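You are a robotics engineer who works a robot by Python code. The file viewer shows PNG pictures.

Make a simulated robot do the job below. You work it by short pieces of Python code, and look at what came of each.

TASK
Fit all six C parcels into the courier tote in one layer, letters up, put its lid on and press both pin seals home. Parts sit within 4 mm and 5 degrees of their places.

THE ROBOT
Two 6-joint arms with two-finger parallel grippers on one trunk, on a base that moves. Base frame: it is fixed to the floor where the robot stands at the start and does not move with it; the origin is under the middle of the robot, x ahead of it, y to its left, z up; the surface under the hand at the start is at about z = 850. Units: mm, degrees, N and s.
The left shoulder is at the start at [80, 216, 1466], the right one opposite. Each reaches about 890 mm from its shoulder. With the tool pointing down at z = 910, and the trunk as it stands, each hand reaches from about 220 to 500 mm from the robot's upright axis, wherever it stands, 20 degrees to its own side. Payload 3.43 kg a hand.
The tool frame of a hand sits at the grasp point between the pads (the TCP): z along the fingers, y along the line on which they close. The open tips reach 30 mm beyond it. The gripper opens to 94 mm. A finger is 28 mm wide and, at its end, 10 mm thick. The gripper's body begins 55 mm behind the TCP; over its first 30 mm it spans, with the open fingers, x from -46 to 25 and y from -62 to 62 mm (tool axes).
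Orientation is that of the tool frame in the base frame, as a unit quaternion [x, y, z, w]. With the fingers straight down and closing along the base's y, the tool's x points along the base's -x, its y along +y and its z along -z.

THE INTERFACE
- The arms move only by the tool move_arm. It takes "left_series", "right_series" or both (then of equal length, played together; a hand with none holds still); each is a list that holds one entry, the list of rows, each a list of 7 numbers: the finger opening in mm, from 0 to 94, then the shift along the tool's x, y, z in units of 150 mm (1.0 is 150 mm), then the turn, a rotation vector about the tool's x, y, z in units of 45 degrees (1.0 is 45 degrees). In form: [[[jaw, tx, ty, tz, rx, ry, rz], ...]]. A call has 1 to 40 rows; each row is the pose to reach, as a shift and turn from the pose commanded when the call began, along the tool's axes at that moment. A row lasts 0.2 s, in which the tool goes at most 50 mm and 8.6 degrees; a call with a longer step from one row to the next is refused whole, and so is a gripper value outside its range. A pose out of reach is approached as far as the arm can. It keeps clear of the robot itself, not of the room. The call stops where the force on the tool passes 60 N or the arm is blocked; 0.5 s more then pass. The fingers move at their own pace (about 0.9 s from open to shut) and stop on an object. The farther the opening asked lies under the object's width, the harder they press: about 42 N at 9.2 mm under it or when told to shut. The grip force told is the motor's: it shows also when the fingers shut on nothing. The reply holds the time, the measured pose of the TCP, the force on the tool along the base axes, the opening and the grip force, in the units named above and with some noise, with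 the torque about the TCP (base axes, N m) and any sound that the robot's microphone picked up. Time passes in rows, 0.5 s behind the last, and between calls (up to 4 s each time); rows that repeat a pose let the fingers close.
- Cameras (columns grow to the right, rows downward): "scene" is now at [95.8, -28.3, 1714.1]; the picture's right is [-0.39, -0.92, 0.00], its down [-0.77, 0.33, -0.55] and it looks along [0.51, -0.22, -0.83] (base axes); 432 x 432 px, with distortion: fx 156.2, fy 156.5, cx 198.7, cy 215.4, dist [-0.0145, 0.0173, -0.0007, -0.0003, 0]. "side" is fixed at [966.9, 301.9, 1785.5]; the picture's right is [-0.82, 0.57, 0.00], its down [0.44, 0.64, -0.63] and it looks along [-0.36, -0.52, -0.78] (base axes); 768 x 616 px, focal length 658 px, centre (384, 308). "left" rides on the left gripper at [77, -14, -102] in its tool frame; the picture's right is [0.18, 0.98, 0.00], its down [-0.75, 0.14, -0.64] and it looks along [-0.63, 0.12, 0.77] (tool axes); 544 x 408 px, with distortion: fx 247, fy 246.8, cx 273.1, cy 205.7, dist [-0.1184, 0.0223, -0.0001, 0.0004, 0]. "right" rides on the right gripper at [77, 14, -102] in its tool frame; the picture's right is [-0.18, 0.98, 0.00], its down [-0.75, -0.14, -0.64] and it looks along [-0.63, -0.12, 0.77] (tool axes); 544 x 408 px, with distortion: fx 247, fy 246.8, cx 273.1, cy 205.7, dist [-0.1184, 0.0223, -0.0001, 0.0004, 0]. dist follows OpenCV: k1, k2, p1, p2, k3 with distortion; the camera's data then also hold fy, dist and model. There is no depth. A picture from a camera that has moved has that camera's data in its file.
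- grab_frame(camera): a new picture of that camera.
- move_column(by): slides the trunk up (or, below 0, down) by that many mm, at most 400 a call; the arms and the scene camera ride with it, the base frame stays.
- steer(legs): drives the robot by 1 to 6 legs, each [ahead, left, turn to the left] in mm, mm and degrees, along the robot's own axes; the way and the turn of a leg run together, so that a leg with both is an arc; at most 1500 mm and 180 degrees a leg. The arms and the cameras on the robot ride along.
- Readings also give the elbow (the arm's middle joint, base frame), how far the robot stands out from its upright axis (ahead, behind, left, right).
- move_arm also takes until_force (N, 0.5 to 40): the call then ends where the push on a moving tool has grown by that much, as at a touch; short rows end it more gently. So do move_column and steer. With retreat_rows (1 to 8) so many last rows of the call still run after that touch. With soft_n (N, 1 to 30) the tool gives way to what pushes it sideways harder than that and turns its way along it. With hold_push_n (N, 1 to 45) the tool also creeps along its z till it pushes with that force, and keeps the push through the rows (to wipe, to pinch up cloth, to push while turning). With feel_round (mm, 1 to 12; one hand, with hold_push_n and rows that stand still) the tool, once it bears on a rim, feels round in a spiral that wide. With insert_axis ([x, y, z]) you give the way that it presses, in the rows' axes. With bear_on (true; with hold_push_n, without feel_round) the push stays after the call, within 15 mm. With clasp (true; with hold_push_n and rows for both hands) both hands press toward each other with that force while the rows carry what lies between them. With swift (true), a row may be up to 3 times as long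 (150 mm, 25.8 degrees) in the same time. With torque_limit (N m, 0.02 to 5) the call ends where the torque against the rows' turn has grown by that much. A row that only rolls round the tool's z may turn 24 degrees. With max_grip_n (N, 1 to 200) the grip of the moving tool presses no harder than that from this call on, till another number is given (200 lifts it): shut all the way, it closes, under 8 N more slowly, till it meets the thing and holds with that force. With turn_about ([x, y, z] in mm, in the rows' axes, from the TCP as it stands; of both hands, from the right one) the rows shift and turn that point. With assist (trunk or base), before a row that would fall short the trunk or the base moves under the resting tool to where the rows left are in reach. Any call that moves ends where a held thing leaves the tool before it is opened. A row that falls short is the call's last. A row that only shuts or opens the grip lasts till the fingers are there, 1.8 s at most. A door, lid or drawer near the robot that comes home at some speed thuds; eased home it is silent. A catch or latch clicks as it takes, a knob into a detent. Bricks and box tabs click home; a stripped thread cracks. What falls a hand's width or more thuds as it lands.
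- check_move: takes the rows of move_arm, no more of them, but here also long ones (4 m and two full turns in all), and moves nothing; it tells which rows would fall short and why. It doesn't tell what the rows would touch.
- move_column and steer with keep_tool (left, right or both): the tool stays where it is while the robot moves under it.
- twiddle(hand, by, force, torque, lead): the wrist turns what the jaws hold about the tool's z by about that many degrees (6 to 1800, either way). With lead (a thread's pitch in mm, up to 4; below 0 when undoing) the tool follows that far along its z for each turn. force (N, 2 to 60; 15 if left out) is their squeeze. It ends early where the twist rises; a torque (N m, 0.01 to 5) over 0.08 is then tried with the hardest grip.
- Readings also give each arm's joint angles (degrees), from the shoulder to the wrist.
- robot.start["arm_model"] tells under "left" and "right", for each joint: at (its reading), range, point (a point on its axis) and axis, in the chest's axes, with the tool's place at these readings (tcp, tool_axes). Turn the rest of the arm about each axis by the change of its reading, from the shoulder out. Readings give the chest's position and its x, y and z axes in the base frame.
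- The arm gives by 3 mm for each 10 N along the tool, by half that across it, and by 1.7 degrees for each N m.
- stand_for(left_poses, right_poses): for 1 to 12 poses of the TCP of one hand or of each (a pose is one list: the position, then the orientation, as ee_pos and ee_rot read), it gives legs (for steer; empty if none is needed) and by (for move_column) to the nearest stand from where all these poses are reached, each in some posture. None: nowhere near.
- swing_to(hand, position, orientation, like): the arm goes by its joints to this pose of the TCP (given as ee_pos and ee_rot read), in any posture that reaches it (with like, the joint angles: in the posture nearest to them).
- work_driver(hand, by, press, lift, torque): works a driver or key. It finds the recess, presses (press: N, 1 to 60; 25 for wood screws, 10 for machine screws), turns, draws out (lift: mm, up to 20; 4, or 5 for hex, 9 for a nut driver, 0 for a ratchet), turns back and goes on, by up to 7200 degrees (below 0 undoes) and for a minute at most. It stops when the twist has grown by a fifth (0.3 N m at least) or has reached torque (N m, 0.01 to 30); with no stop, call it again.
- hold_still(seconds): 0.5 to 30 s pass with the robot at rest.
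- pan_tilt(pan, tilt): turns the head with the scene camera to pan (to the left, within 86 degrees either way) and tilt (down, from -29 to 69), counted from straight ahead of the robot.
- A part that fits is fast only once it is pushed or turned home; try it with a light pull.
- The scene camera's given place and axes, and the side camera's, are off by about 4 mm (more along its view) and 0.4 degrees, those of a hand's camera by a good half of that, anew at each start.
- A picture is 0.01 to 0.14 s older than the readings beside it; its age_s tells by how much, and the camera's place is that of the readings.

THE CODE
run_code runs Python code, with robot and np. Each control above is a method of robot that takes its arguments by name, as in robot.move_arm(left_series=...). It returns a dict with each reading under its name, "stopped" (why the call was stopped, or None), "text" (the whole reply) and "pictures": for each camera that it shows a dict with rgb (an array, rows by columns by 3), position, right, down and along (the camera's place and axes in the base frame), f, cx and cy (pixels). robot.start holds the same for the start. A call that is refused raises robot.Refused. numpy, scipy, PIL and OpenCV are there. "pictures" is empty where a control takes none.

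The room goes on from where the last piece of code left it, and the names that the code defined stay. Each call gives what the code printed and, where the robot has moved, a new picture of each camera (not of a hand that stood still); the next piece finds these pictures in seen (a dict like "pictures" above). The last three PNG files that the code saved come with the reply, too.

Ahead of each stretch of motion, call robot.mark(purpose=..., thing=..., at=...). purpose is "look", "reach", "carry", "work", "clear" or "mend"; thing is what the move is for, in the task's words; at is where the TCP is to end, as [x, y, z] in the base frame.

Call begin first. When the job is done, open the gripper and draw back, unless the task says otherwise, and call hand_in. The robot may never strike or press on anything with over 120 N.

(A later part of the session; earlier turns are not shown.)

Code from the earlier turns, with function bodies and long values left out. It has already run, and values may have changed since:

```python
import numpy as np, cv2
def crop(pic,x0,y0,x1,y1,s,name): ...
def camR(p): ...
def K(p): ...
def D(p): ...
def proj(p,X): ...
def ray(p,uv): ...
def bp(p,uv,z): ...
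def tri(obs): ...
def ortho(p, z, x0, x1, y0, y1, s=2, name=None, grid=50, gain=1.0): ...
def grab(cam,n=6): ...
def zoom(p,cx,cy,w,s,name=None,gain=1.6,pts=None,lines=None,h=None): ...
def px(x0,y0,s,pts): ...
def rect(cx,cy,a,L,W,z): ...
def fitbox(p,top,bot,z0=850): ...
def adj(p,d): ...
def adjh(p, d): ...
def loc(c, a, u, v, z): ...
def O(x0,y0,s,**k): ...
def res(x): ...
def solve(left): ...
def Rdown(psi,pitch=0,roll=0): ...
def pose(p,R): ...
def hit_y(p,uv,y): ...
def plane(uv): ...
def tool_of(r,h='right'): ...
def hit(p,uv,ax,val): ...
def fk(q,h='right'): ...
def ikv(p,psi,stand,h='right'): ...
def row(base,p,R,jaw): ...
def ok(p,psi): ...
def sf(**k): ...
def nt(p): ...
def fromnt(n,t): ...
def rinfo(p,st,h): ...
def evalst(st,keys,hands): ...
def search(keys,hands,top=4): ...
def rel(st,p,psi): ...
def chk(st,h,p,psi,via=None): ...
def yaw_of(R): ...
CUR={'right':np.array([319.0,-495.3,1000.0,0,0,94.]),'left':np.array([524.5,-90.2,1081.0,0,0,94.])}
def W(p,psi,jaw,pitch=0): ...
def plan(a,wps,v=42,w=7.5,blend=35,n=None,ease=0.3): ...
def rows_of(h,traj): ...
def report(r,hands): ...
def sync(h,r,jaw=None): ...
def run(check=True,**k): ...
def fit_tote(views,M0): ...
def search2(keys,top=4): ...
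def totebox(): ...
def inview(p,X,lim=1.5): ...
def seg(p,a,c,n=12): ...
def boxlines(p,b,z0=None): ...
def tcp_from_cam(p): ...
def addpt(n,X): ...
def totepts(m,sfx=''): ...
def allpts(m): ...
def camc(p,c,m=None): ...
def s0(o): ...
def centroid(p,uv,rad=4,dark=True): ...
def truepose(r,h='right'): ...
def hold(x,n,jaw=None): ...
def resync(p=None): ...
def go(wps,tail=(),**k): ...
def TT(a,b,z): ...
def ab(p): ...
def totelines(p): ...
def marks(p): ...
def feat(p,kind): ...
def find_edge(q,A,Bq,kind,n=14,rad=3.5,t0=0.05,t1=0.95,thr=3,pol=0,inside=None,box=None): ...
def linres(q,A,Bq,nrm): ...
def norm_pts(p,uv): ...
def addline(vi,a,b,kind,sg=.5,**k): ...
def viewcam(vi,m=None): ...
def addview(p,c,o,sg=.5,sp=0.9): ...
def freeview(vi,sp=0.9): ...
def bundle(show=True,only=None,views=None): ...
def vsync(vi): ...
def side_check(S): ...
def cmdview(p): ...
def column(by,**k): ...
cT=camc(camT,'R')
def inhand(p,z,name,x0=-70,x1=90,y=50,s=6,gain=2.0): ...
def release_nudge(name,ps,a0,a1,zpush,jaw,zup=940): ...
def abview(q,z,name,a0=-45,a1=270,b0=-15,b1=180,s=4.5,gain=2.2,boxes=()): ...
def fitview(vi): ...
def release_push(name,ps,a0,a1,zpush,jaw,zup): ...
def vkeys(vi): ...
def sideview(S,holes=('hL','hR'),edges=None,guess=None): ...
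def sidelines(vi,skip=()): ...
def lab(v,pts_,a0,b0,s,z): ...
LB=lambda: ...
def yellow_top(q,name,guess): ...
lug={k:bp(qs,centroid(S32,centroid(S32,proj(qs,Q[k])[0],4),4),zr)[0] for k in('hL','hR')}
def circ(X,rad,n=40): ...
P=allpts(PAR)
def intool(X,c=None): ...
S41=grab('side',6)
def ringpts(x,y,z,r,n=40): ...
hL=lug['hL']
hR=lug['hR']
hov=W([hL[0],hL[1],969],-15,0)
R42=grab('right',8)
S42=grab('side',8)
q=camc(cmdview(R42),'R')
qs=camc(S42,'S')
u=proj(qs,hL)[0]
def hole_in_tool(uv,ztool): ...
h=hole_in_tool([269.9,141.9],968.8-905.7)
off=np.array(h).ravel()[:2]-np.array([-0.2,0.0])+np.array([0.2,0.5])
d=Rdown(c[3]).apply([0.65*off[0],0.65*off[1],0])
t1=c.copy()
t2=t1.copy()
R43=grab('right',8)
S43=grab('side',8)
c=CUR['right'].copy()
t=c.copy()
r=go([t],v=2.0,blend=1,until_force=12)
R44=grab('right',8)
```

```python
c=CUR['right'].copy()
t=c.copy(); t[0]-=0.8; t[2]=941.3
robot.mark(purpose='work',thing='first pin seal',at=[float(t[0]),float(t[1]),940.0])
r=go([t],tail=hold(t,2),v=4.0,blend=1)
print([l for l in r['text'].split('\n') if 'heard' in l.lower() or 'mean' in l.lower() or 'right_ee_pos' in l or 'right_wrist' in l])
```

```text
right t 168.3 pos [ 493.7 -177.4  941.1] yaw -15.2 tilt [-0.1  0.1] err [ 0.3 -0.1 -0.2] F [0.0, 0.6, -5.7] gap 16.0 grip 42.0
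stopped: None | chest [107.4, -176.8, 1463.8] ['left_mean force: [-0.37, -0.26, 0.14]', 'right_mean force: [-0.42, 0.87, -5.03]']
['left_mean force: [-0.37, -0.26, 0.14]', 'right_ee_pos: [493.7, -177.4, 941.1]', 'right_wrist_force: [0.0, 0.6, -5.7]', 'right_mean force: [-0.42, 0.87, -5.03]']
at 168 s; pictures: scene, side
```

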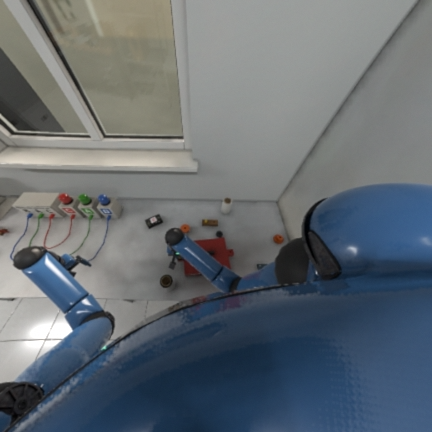

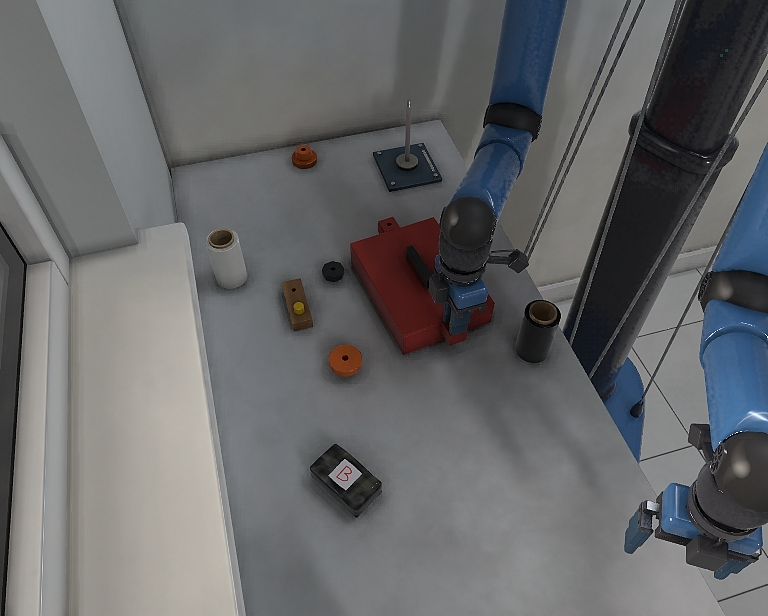

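```python
R45=grab('right',8); S45=grab('side',8)
a=R44['rgb'].astype(float); b=R45['rgb'].astype(float)
import cv2
def shift(a,b,x0,x1,y0,y1):
    A=cv2.cvtColor(a[y0:y1,x0:x1].astype(np.float32),cv2.COLOR_RGB2GRAY); B=cv2.cvtColor(b[y0:y1,x0:x1].astype(np.float32),cv2.COLOR_RGB2GRAY)
    M=np.eye(2,3,dtype=np.float32)
    cc,M=cv2.findTransformECC(A,B,M,cv2.MOTION_TRANSLATION,(3,100,1e-6),None,3)
    return M[:,2].round(2),round(cc,3)
print('lug',shift(a,b,236,296,110,138)); print('pin',shift(a,b,252,282,142,186)); print('handle',shift(a,b,30,155,180,245)); print('corner',shift(a,b,170,225,2,50))
zoom(R45,270,150,80,10,'z1.png',gain=2)
side_check(S45)
```

```text
lug (array([0.11, 0.05], dtype=float32), 0.993)
pin (array([ 0.03, -0.05], dtype=float32), 0.992)
handle (array([ 0.25, -0.38], dtype=float32), 0.988)
corner (array([ 0.28, -0.02], dtype=float32), 0.969)
tFR tNR [-1.4 -1.4 -1.4 -1.4 -1.3 -1.3]
tNR tNL [-1.2 -0.9]
bFR bFL [ 0.2  0.   0.2  0.1  0.1 -0.7]
bFL bNL [-0.2 -0.2 -0.2 -0.2 -0.1 -0.2]
bFL bNL [-0.2 -0.2 -0.2 -0.2 -0.2 -0.3]
hL [ 1.18 -0.81]
hR [ 0.19 -1.64]
at 168 s; pictures: z1.png
```

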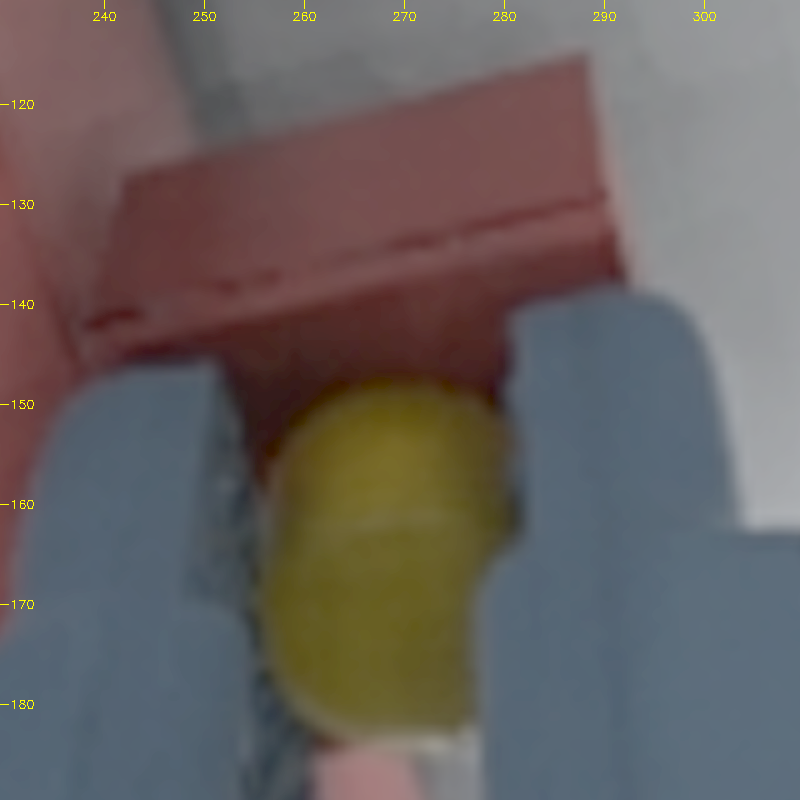

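```python
c=CUR['right'].copy()
t=c.copy(); t[2]=939.3
robot.mark(purpose='clear',thing='first pin seal',at=[float(x) for x in t[:3]])
r=go([],tail=list(hold(t,1,0))+list(hold(t,1,36)))
R46=grab('right',8); S46=grab('side',8)
zoom(R46,270,150,80,10,'z1.png',gain=2)
side_check(S46)
```

```text
right t 169.2 pos [ 494.5 -176.9  939.5] yaw -15.2 tilt [-0.1  0. ] err [1.1 0.4 0.2] F [-0.1, -0.5, -0.2] gap 35.9 grip 0.1
stopped: None | chest [107.1, -177.1, 1463.8] []
tFR tNR [-1.3 -1.4 -1.3 -1.2 -1.2 -1.2]
tNR tNL [-1.2 -0.6]
bFR bFL [ 0.   0.2  0.3  0.2  0.3 -2.2]
bFL bNL [0.1 0.1 0.1 0.1 0.3 0. ]
bFL bNL [0.5 0.2 0.1 0.2 0.2 0.1]
hL [2.41 0.12]
hR [ 0.3  -1.54]
at 169 s; pictures: scene, right, side, z1.png
```

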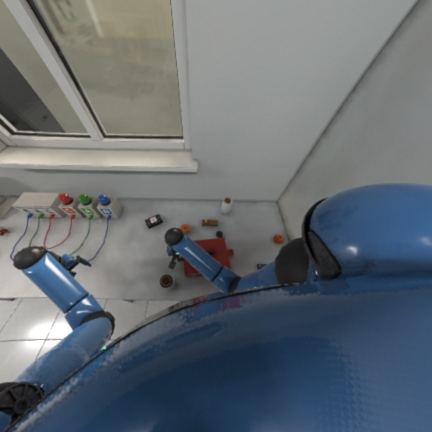

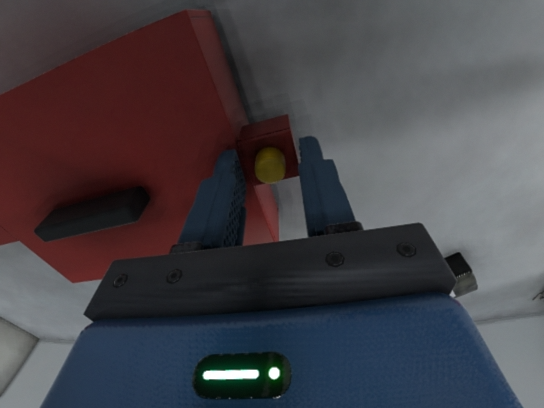

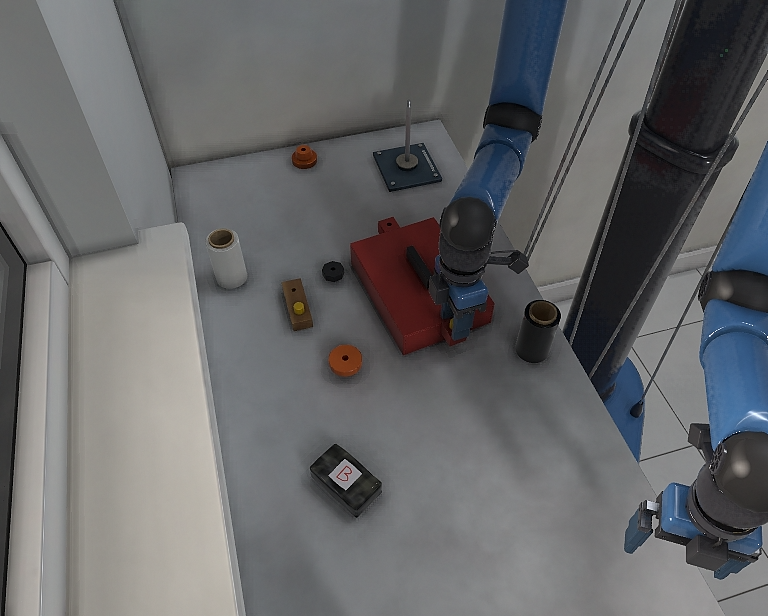

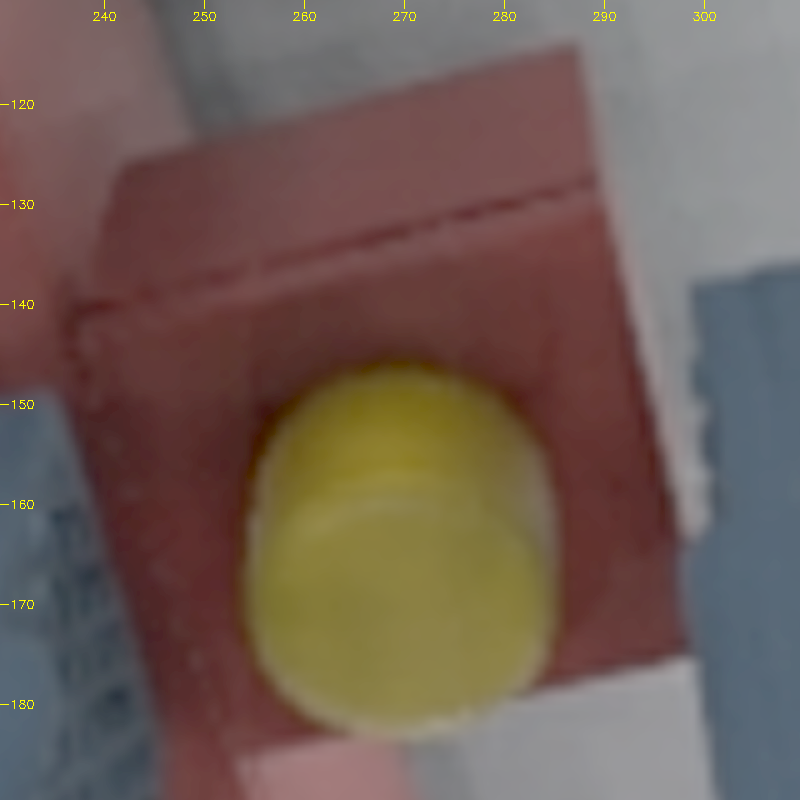

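```python
c=CUR['right'].copy()
pL=P['pinL']
up=c.copy(); up[2]=975
robot.mark(purpose='reach',thing='second pin seal',at=[float(pL[0]),float(pL[1]),906.5])
tgt=W([pL[0],pL[1],906.5],-15,36)
tr1=plan(c,[up,W([pL[0]-25,pL[1]+25,965],-15,36),W([pL[0],pL[1],945],-15,36),tgt],v=38,blend=18)
print(len(tr1)); print(np.round(np.array(tr1)[:,:3],1))
r=run(right=list(tr1)+list(hold(tgt,1)))
R47=grab('right',8); S47=grab('side',8)
q=camc(cmdview(R47),'R')
print(proj(q,pL),proj(q,P['nut']))
zoom(R47,269,165,50,16,'z1.png',gain=1.5,pts=list(proj(q,circ(pL,9,24))))
zoom(S47,u[0],u[1]-5,50,16,'z2.png',gain=1.8,pts=[u])
side_check(S47)
```

```text
12
[[ 493.4 -177.3  945.7]
 [ 494.2 -178.2  964.9]
 [ 513.2 -198.9  973.8]
 [ 538.8 -227.   972.2]
 [ 564.4 -255.   970.6]
 [ 590.  -283.1  969. ]
 [ 615.6 -311.1  967.4]
 [ 641.2 -339.1  965.9]
 [ 666.2 -365.5  956.2]
 [ 679.8 -379.1  932.2]
 [ 680.1 -379.4  912.9]
 [ 680.1 -379.4  906.5]]
right t 172.0 pos [ 679.9 -380.1  906.8] yaw -15.2 tilt [-0.2  0. ] err [-0.2 -0.7  0.3] F [0.0, -0.3, 0.4] gap 35.9 grip 0.0
stopped: None | chest [106.9, -177.1, 1463.8] []
[[270.77061572 171.64984358]] [[87.30836049 41.46446719]]
tFR tNR [-1.3 -1.4 -1.3 -1.2 -1.2 -1.3]
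tNR tNL [-1.1 -1.  -0.9 -0.8 -0.7 -0.6]
bFR bFL [ 0.1  0.1  0.2  0.2  0.3 -1.9]
bFL bNL [0.1 0.1 0.1 0.1 0.2 0.1]
bFL bNL [0.2 0.1 0.2 0.2 0.1 0.1]
hL [0.33 2.1 ]
hR [ 0.39 -1.51]
at 172 s; pictures: scene, right, side, z1.png, z2.png
```

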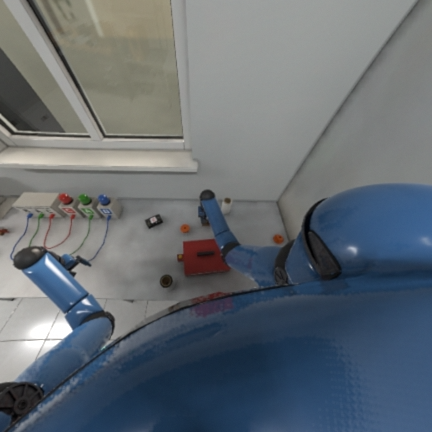

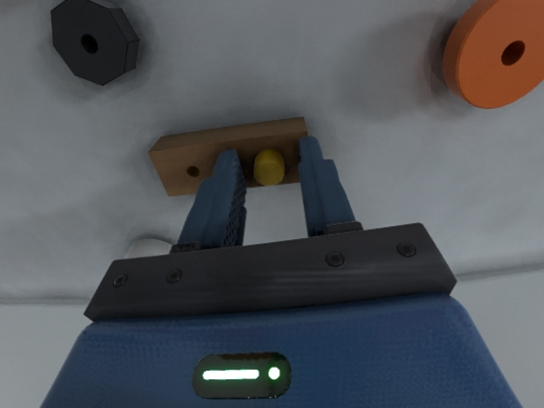

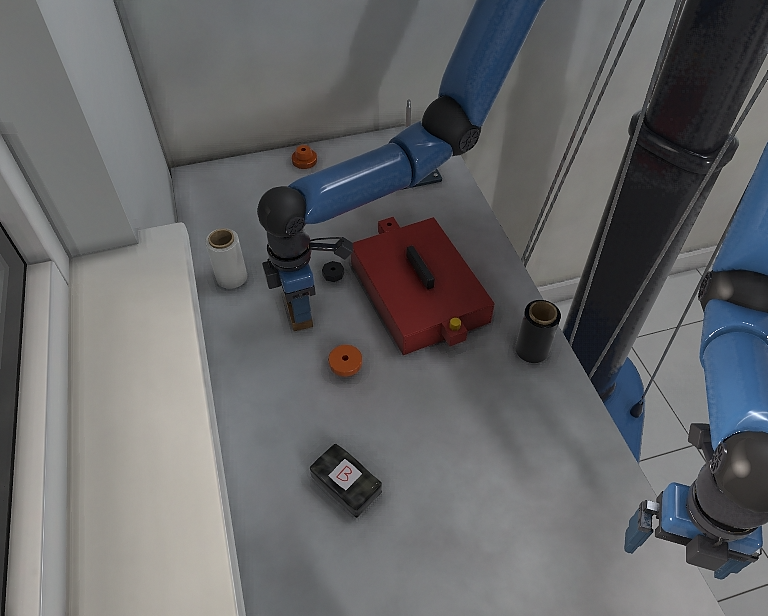

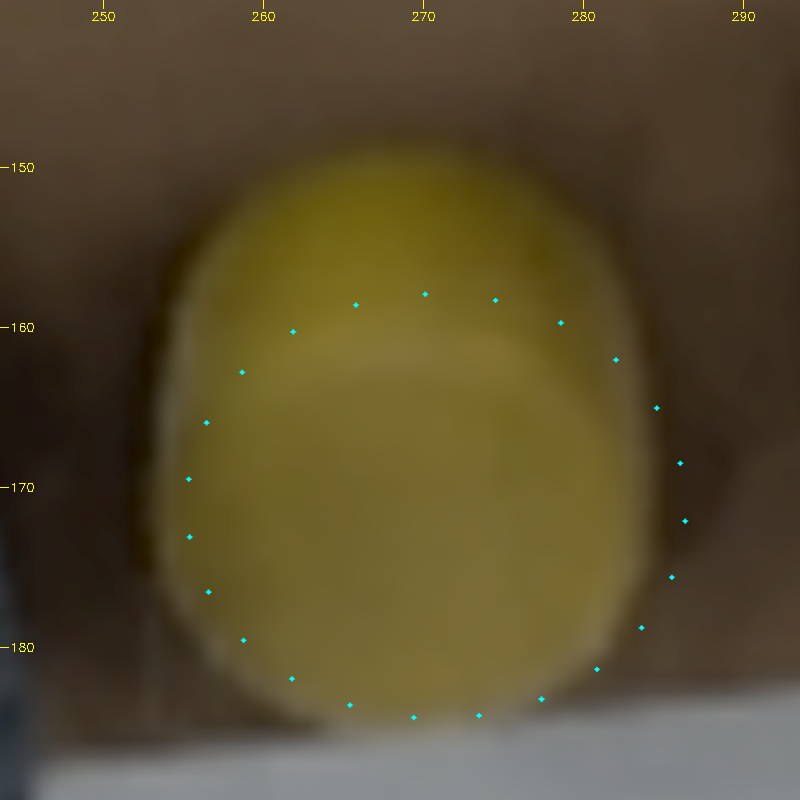

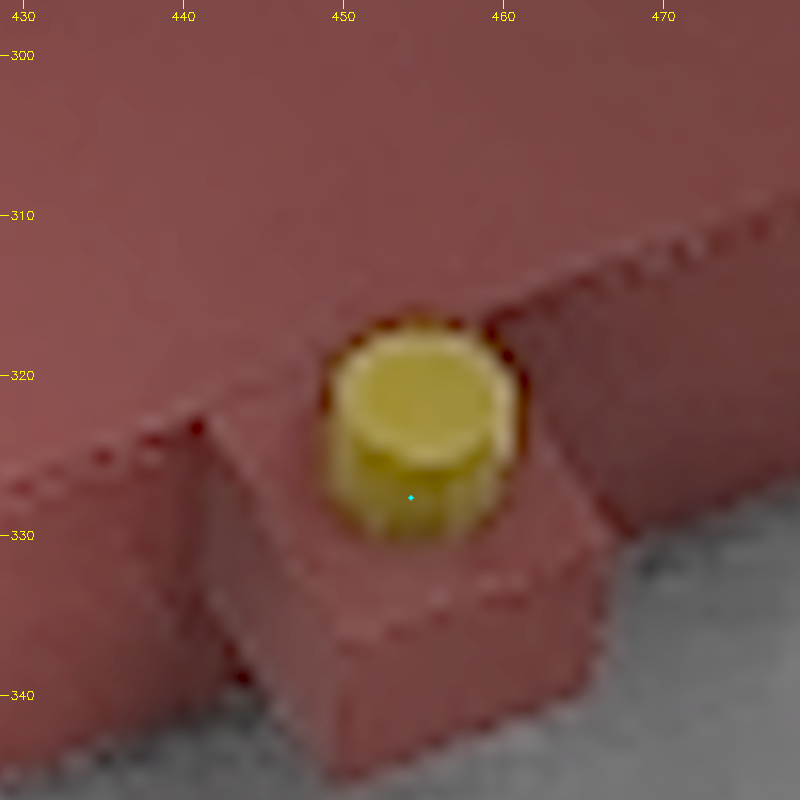

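```python
c=CUR['right'].copy()
d=Rdown(c[3]).apply([0.0,-0.8,0])
t=c.copy(); t[:3]+=d; t[2]-=0.5
robot.mark(purpose='reach',thing='second pin seal',at=[float(x) for x in t[:3]])
r=go([],tail=hold(t,1,0),max_grip_n=40)
R48=grab('right',8)
zoom(R48,269,155,80,10,'z1.png',gain=1.8)
```

```text
right t 172.8 pos [ 679.7 -380.4  906.5] yaw -15.2 tilt [-0.2  0. ] err [-0.2 -0.2  0.5] F [-0.2, -0.2, 1.0] gap 15.5 grip 42.2
stopped: None | chest [107.1, -177.2, 1463.8] []
at 173 s; pictures: scene, right, side, z1.png
```

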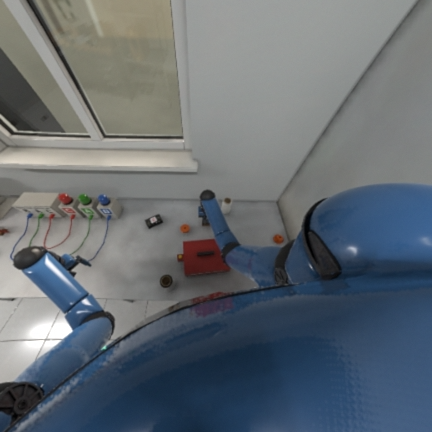

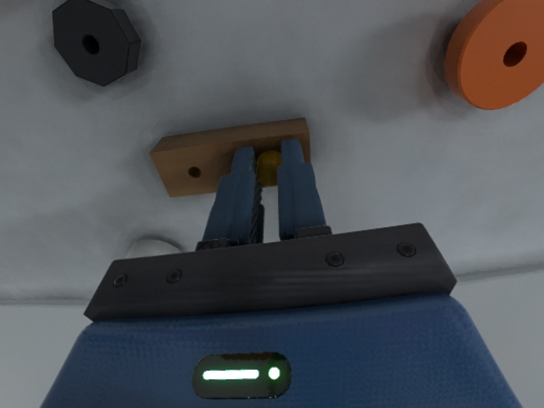

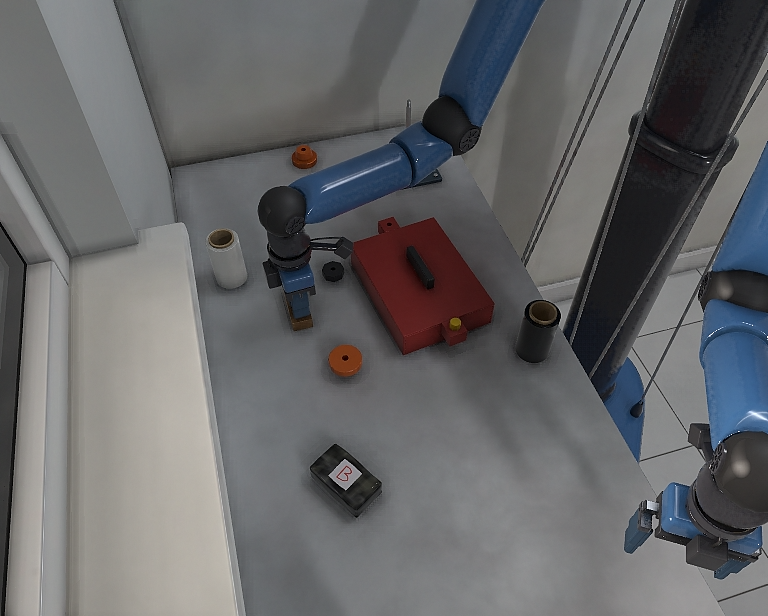

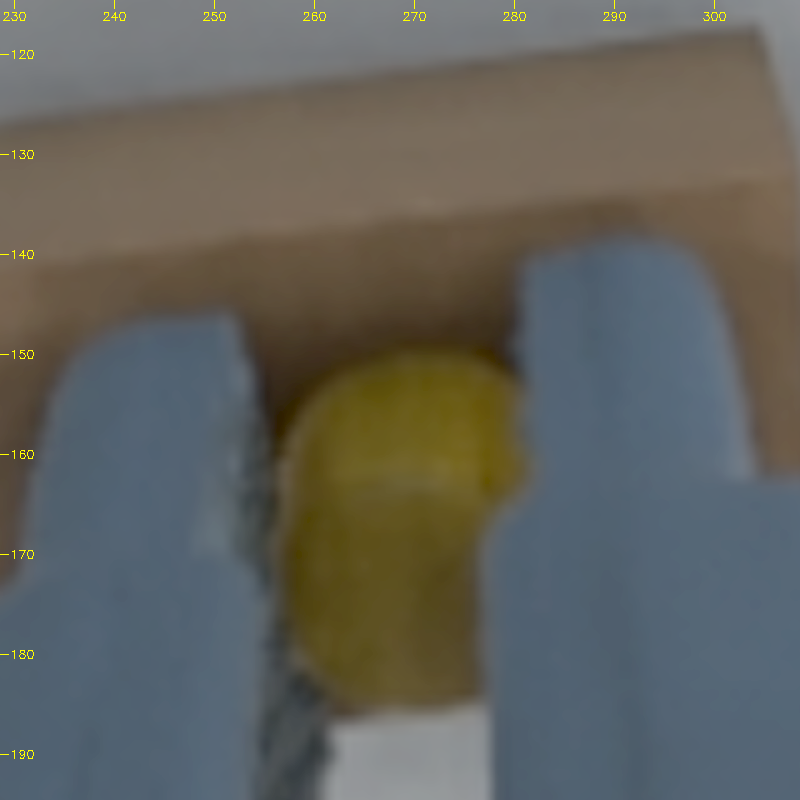

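```python
c=CUR['right'].copy()
aim=hR+Rdown(-15).apply([1.3,0,0]); aim[2]=969
hov=W(aim,-15,0)
up=c.copy(); up[2]=968
tr1=plan(c,[up,W([c[0]-45,c[1]-12,982],-15,0),W([aim[0]+12,aim[1]+3,982],-15,0),hov],v=36,blend=16)
print(np.round(np.array(tr1)[:,:3],1))
robot.mark(purpose='carry',thing='second pin seal',at=[float(aim[0]),float(aim[1]),939.0])
r=run(right=list(tr1)+list(hold(hov,1)))
R49=grab('right',8); S49=grab('side',8)
q=camc(cmdview(R49),'R')
print(proj(q,[hR[0],hR[1],905.7]),proj(q,hR))
zoom(R49,270,152,70,12,'z1.png',gain=2,pts=list(proj(q,circ(np.array([hR[0],hR[1],905.7]),4.5,16))))
qs=camc(S49,'S'); u2=proj(qs,hR)[0]
zoom(S49,u2[0],u2[1]-5,50,16,'z2.png',gain=1.8,pts=[u2])
side_check(S49)
```

```text
[[ 679.9 -380.2  911.2]
 [ 679.9 -380.2  926.6]
 [ 679.9 -380.2  952.4]
 [ 658.3 -385.9  974.7]
 [ 624.3 -394.8  981.9]
 [ 589.4 -403.5  982. ]
 [ 554.5 -412.3  982. ]
 [ 519.5 -421.   982. ]
 [ 485.8 -429.4  982. ]
 [ 460.9 -435.7  980.8]
 [ 448.4 -438.8  972.7]
 [ 445.  -439.6  969. ]]
right t 175.5 pos [ 444.7 -439.1  968.5] yaw -15.2 tilt [-0.2  0. ] err [-0.3  0.5 -0.5] F [0.1, -1.0, 0.8] gap 15.3 grip 42.4
stopped: None | chest [107.4, -176.9, 1462.8] []
[[271.52365956 141.55692043]] [[271.54159273 139.84835914]]
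tFR tNR [-1.3 -1.3 -1.3 -1.2 -1.2 -1.3]
tNR tNL [-1.2 -1.  -0.9 -0.8 -0.7 -0.6]
bFR bFL [ 0.1  0.2  0.2  0.3  0.3 -0.4]
bFL bNL [0.1 0.1 0.1 0.1 0.2 0.1]
bFL bNL [0.2 0.1 0.1 0.2 0.2 0.1]
hL [0.25 2.07]
hR [ 0.39 -1.53]
at 176 s; pictures: scene, right, side, z1.png, z2.png
```

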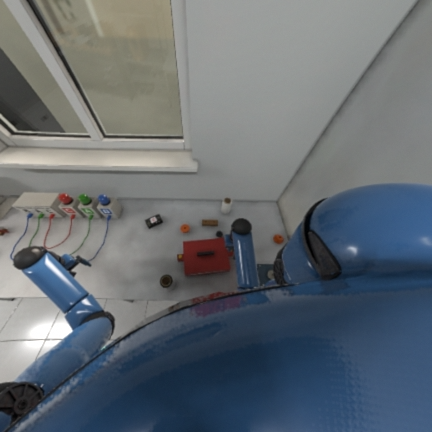

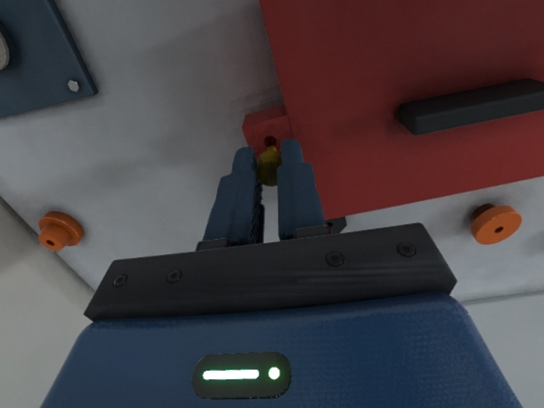

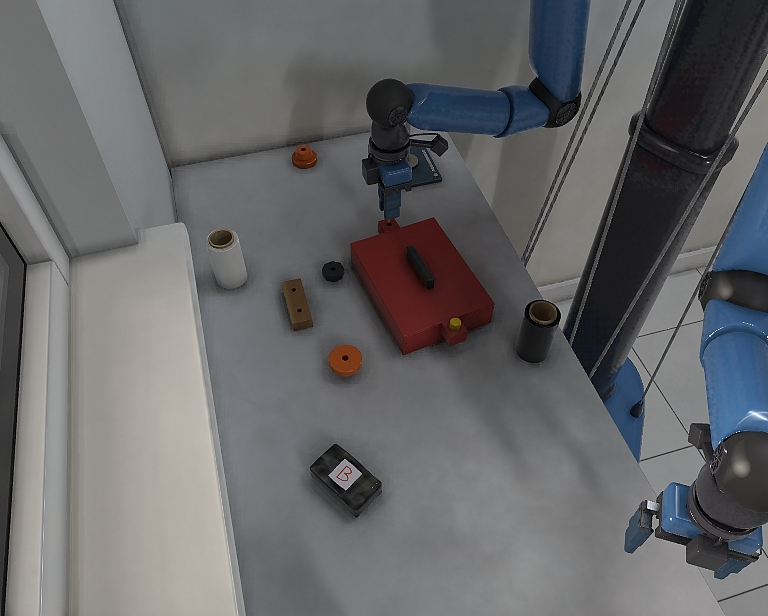

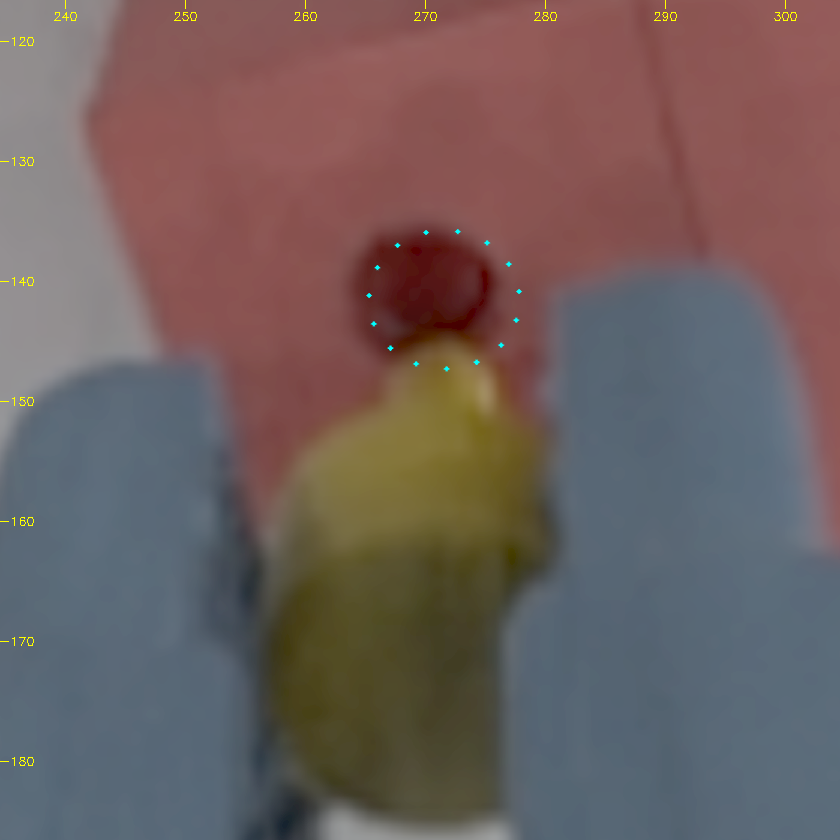

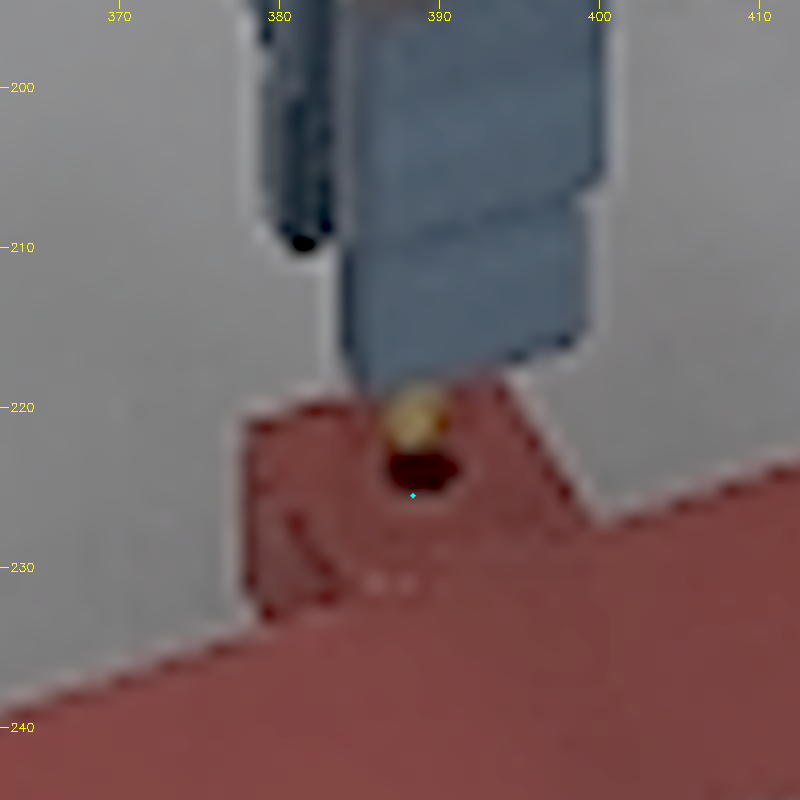

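```python
h=hole_in_tool([269.8,141.0],968.5-905.7); print('lid hole in tool',h)
c=CUR['right'].copy()
d=Rdown(c[3]).apply([-0.1,-0.7,0]); print(d)
t1=c.copy(); t1[:3]+=d; t1[2]=964
t2=t1.copy(); t2[2]=938
robot.mark(purpose='carry',thing='second pin seal',at=[float(x) for x in t2[:3]])
r=go([t1,t2],v=3.5,blend=2,until_force=6)
print([l for l in r['text'].split('\n') if 'heard' in l.lower() or 'stop' in l.lower() or 'right_ee_pos' in l or 'right_wrist' in l])
print(CUR['right'])
R50=grab('right',8); S50=grab('side',8)
zoom(R50,270,150,80,10,'z1.png',gain=2)
zoom(S50,u2[0],u2[1]-5,50,16,'z2.png',gain=1.8,pts=[u2])
side_check(S50)
```

```text
lid hole in tool [[-0.48949    -1.15659391 62.8       ]]
[-0.08458075 -0.70202998  0.        ]
right t 178.2 pos [ 444.1 -439.9  940.9] yaw -15.2 tilt [-0.  -0.1] err [-0.8  0.4  2.9] F [0.2, -0.5, 3.6] gap 15.3 grip 42.1
stopped: None | chest [107.1, -176.6, 1462.9] ['heard: snap']
['right_ee_pos: [444.1, -439.9, 940.9]', 'right_wrist_force: [0.2, -0.5, 3.6]', 'heard: snap']
[ 444.88693033 -440.33609495  938.          -15.            0.
    0.        ]
tFR tNR [-1.3 -1.3 -1.3 -1.2 -1.2 -1.3]
tNR tNL [-1.2 -1.  -0.9 -0.9 -0.7 -0.6]
bFR bFL [ 0.1  0.2  0.3  0.2  0.3 -0.2]
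bFL bNL [0.1 0.1 0.1 0.2 0.3 0. ]
bFL bNL [0.2 0.1 0.1 0.2 0.2 0.1]
hL [0.34 2.07]
hR [-2.77 -0.02]
at 178 s; pictures: scene, right, side, z1.png, z2.png
```

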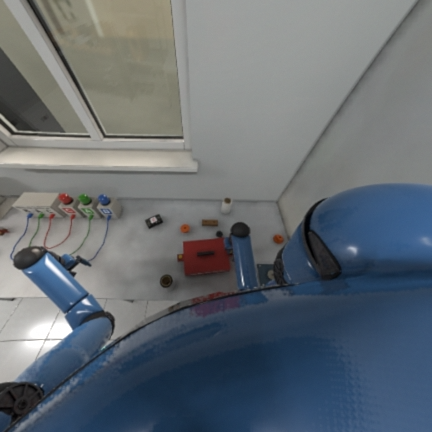

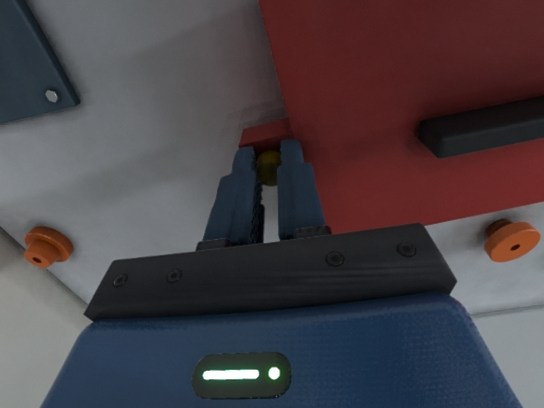

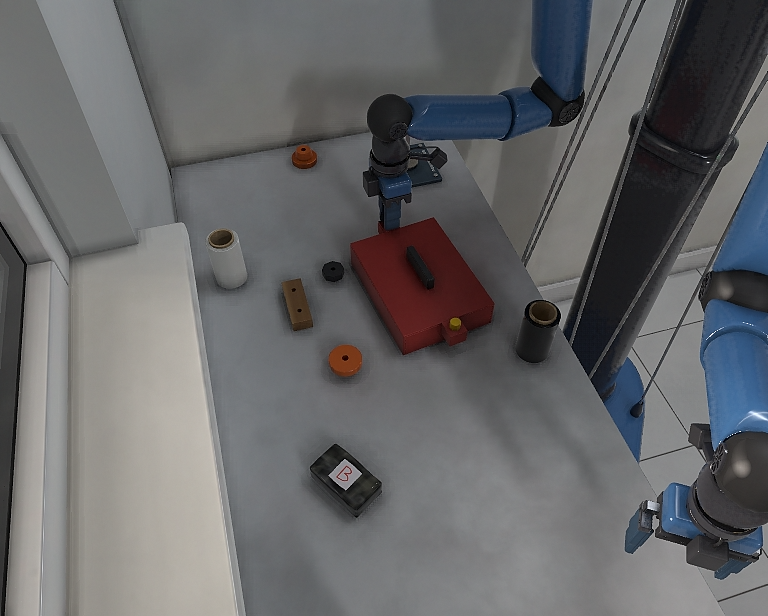

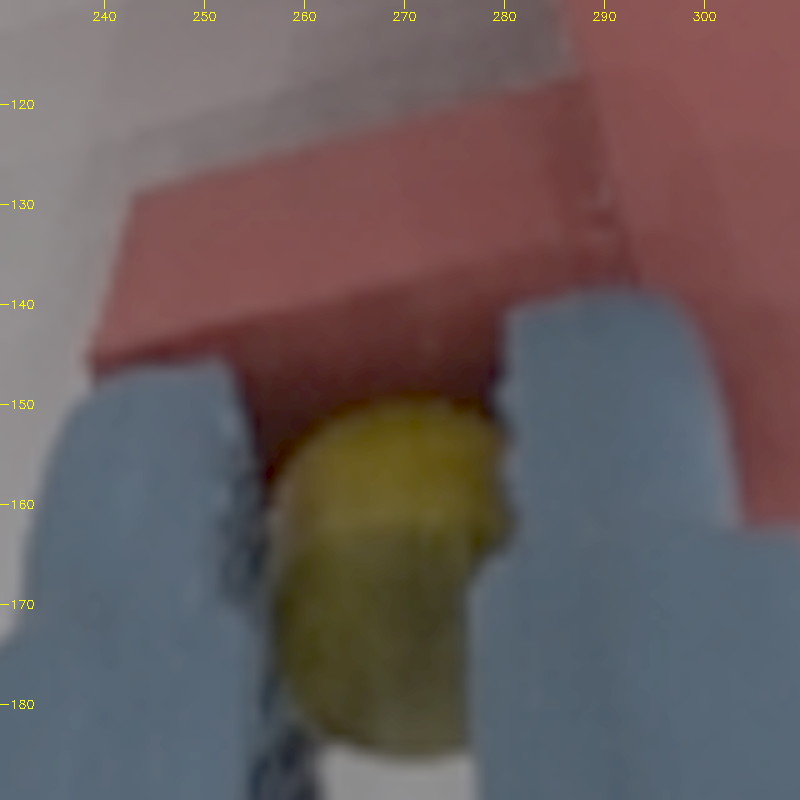

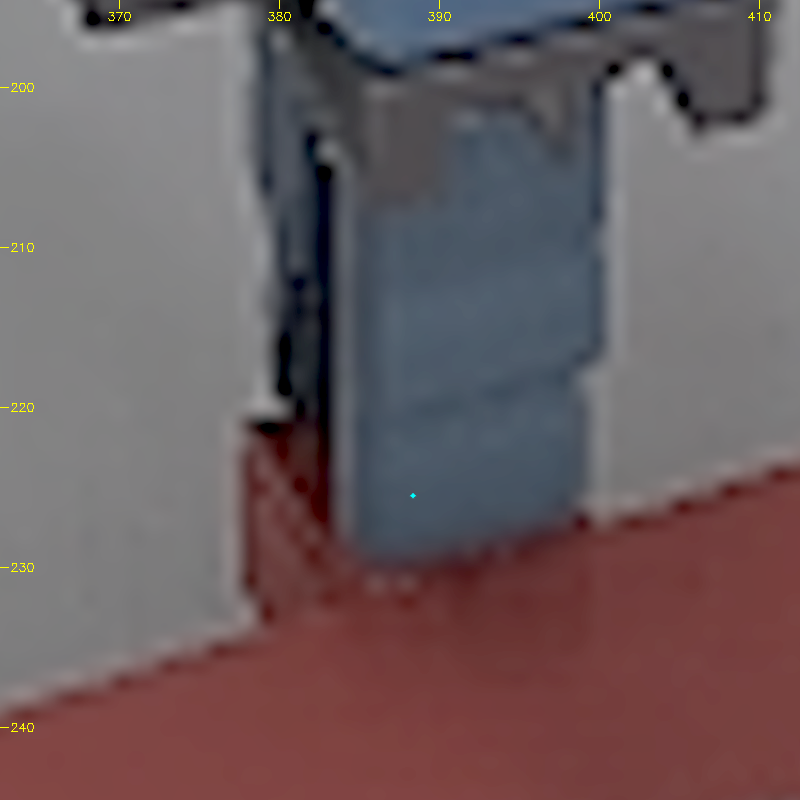

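```python
c=CUR['right'].copy()
t=c.copy(); t[2]=934.0
robot.mark(purpose='work',thing='second pin seal',at=[float(t[0]),float(t[1]),940.5])
r=go([t],v=2.0,blend=1,until_force=12)
print([l for l in r['text'].split('\n') if 'heard' in l.lower() or 'stop' in l.lower() or 'right_ee_pos' in l or 'right_wrist' in l])
print(CUR['right'])
R51=grab('right',8)
a=R50['rgb'].astype(float); b=R51['rgb'].astype(float)
print('lug',shift(a,b,236,296,110,138)); print('pin',shift(a,b,252,282,142,186)); print('handle',shift(a,b,410,500,105,165))
```

```text
right t 179.2 pos [ 444.  -439.9  940.9] yaw -15.2 tilt [0. 0.] err [-0.9  0.4  6.9] F [-2.5, 1.2, 14.1] gap 15.3 grip 42.1
stopped: None | chest [104.0, -176.4, 1463.1] []
['right_ee_pos: [444.0, -439.9, 940.9]', 'right_wrist_force: [-2.5, 1.2, 14.1]']
[ 444.88693033 -440.33609495  934.          -15.            0.
    0.        ]
lug (array([-0.02, -0.02], dtype=float32), 1.0)
pin (array([0.03, 0.02], dtype=float32), 0.998)
handle (array([ 0.  , -0.02], dtype=float32), 1.0)
at 179 s; pictures: scene, side
```

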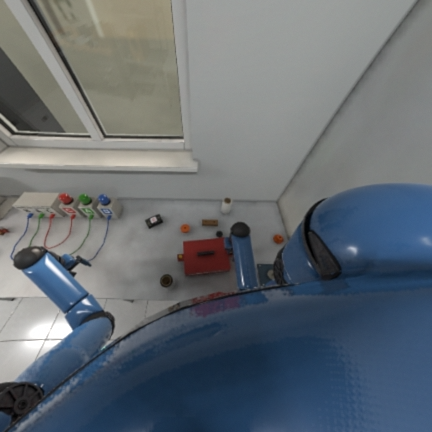

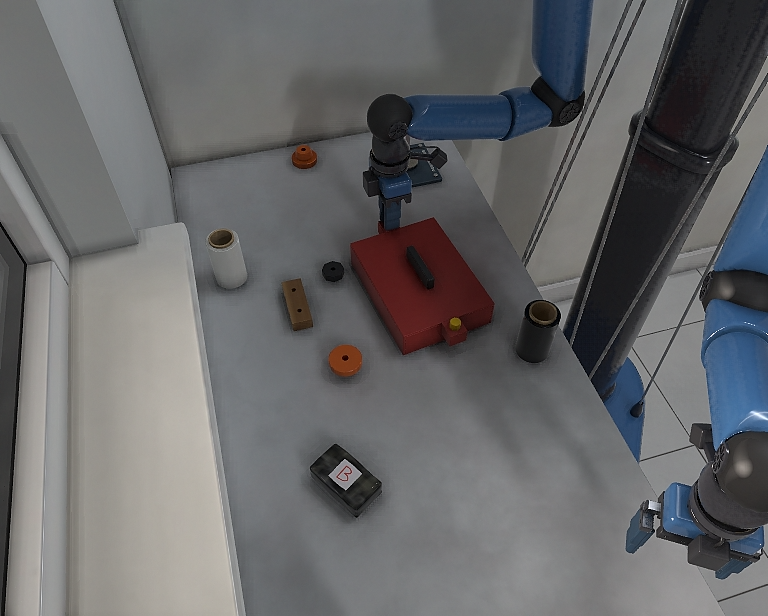

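```python
c=CUR['right'].copy()
t=c.copy(); t[0]-=0.7; t[1]+=0.3; t[2]=940.8
robot.mark(purpose='clear',thing='second pin seal',at=[float(x) for x in t[:3]])
r=go([t],tail=list(hold(t,1,36)),v=4.0,blend=1)
R52=grab('right',8)
zoom(R52,270,150,80,10,'z1.png',gain=2)
```

```text
right t 180.7 pos [ 443.2 -437.6  942.3] yaw -15.2 tilt [-0.1 -0.1] err [-1.   2.4  1.5] F [0.4, 0.3, -0.8] gap 36.1 grip 0.0
stopped: None | chest [107.7, -177.0, 1461.5] []
at 181 s; pictures: scene, right, side, z1.png
```

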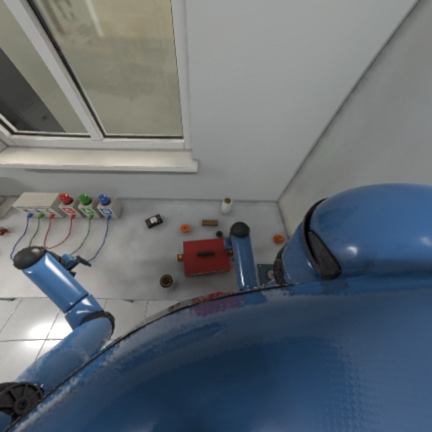

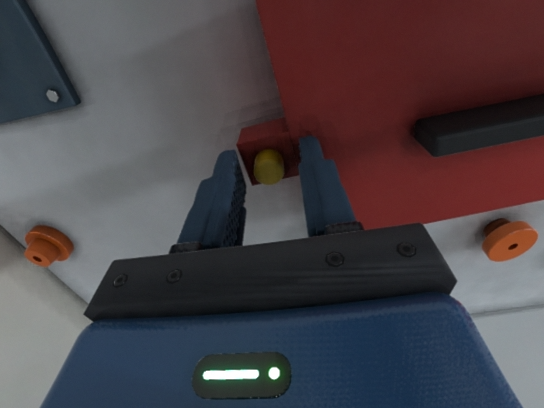

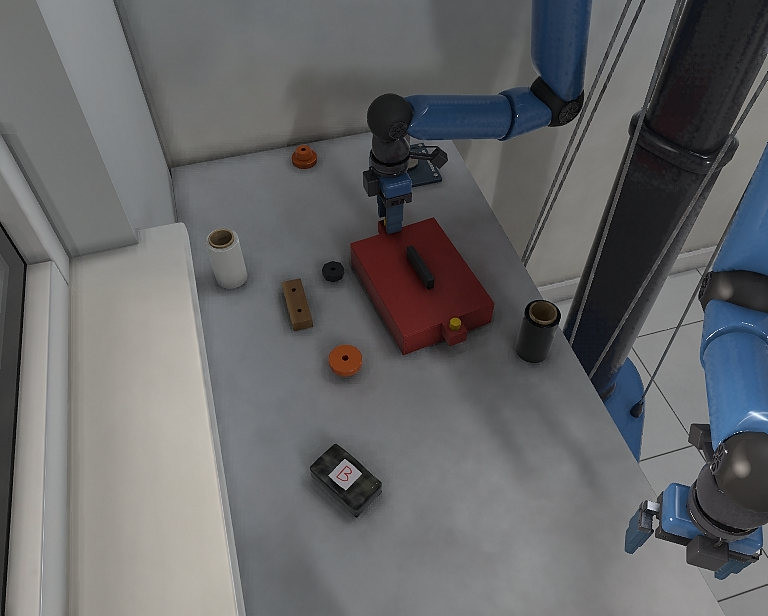

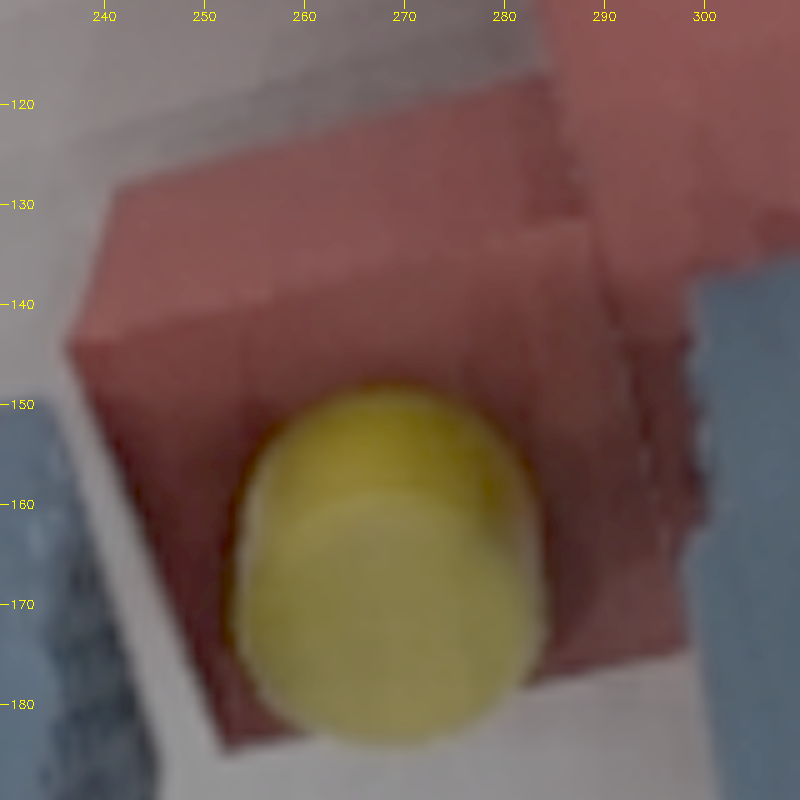

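```python
c=CUR['right'].copy()
up=c.copy(); up[2]=980
end=W([520,-535,1020],-15,94)
tr1=plan(c,[up,end],v=36,blend=18)
print(np.round(np.array(tr1),1))
print(robot.check_move(right_series=[rows_of(CUR['right'],np.array(tr1))] )['text'] if False else '')
robot.mark(purpose='clear',thing='courier tote',at=[520.0,-535.0,1020.0])
r=run(right=list(tr1))
R53=grab('right',8); S53=grab('side',10)
zoom(S53,u2[0],u2[1]-3,40,20,'z1.png',gain=1.8,pts=list(proj(camc(S53,'S'),circ(np.array([hR[0],hR[1],917.7]),9,16))))
zoom(S53,u[0],u[1]-3,40,20,'z2.png',gain=1.8,pts=list(proj(camc(S53,'S'),circ(np.array([hL[0],hL[1],917.7]),9,16))))
zoom(S53,422,280,180,5,'z3.png',gain=1.8)
side_check(S53)
```

```text
[[ 444.2 -440.   946.   -15.     0.    36. ]
 [ 444.2 -440.   961.5  -15.     0.    36. ]
 [ 451.3 -449.   983.2  -15.     0.    41.5]
 [ 471.8 -474.6  994.6  -15.     0.    57.1]
 [ 492.4 -500.5 1005.5  -15.     0.    72.9]
 [ 507.7 -519.6 1013.5  -15.     0.    84.6]
 [ 516.9 -531.2 1018.4  -15.     0.    91.7]
 [ 520.  -535.  1020.   -15.     0.    94. ]]

NOT RUN: right hand would fall short: row 5, 6, 7, 8 (row 5: joint 5 at its end (1 is at the shoulder); short by 32.0 mm and 0.0 degrees; no clear posture reaches the last pose from here; it does with the base -71.0 mm ahead and 71.0 to the left; it does with the tool turned by [7.0, -13.0, 0.0] degrees about the base axes; with assist the robot looks for a place from which the rows are in reach)
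tFR tNR [-1.3 -1.3 -1.3 -1.1 -1.2 -1.2]
tNR tNL [-1.2 -1.1 -0.9 -0.8 -0.7 -0.6]
bFR bFL [ 0.2  0.2  0.3  0.2  0.2 -1.3]
bFL bNL [0.1 0.1 0.1 0.1 0.3 0.1]
bFL bNL [0.1 0.2 0.2 0.2 0.2 0.1]
hL [0.36 2.07]
hR [-2.73  1.41]
at 181 s; pictures: scene, side, z1.png, z2.png, z3.png
```

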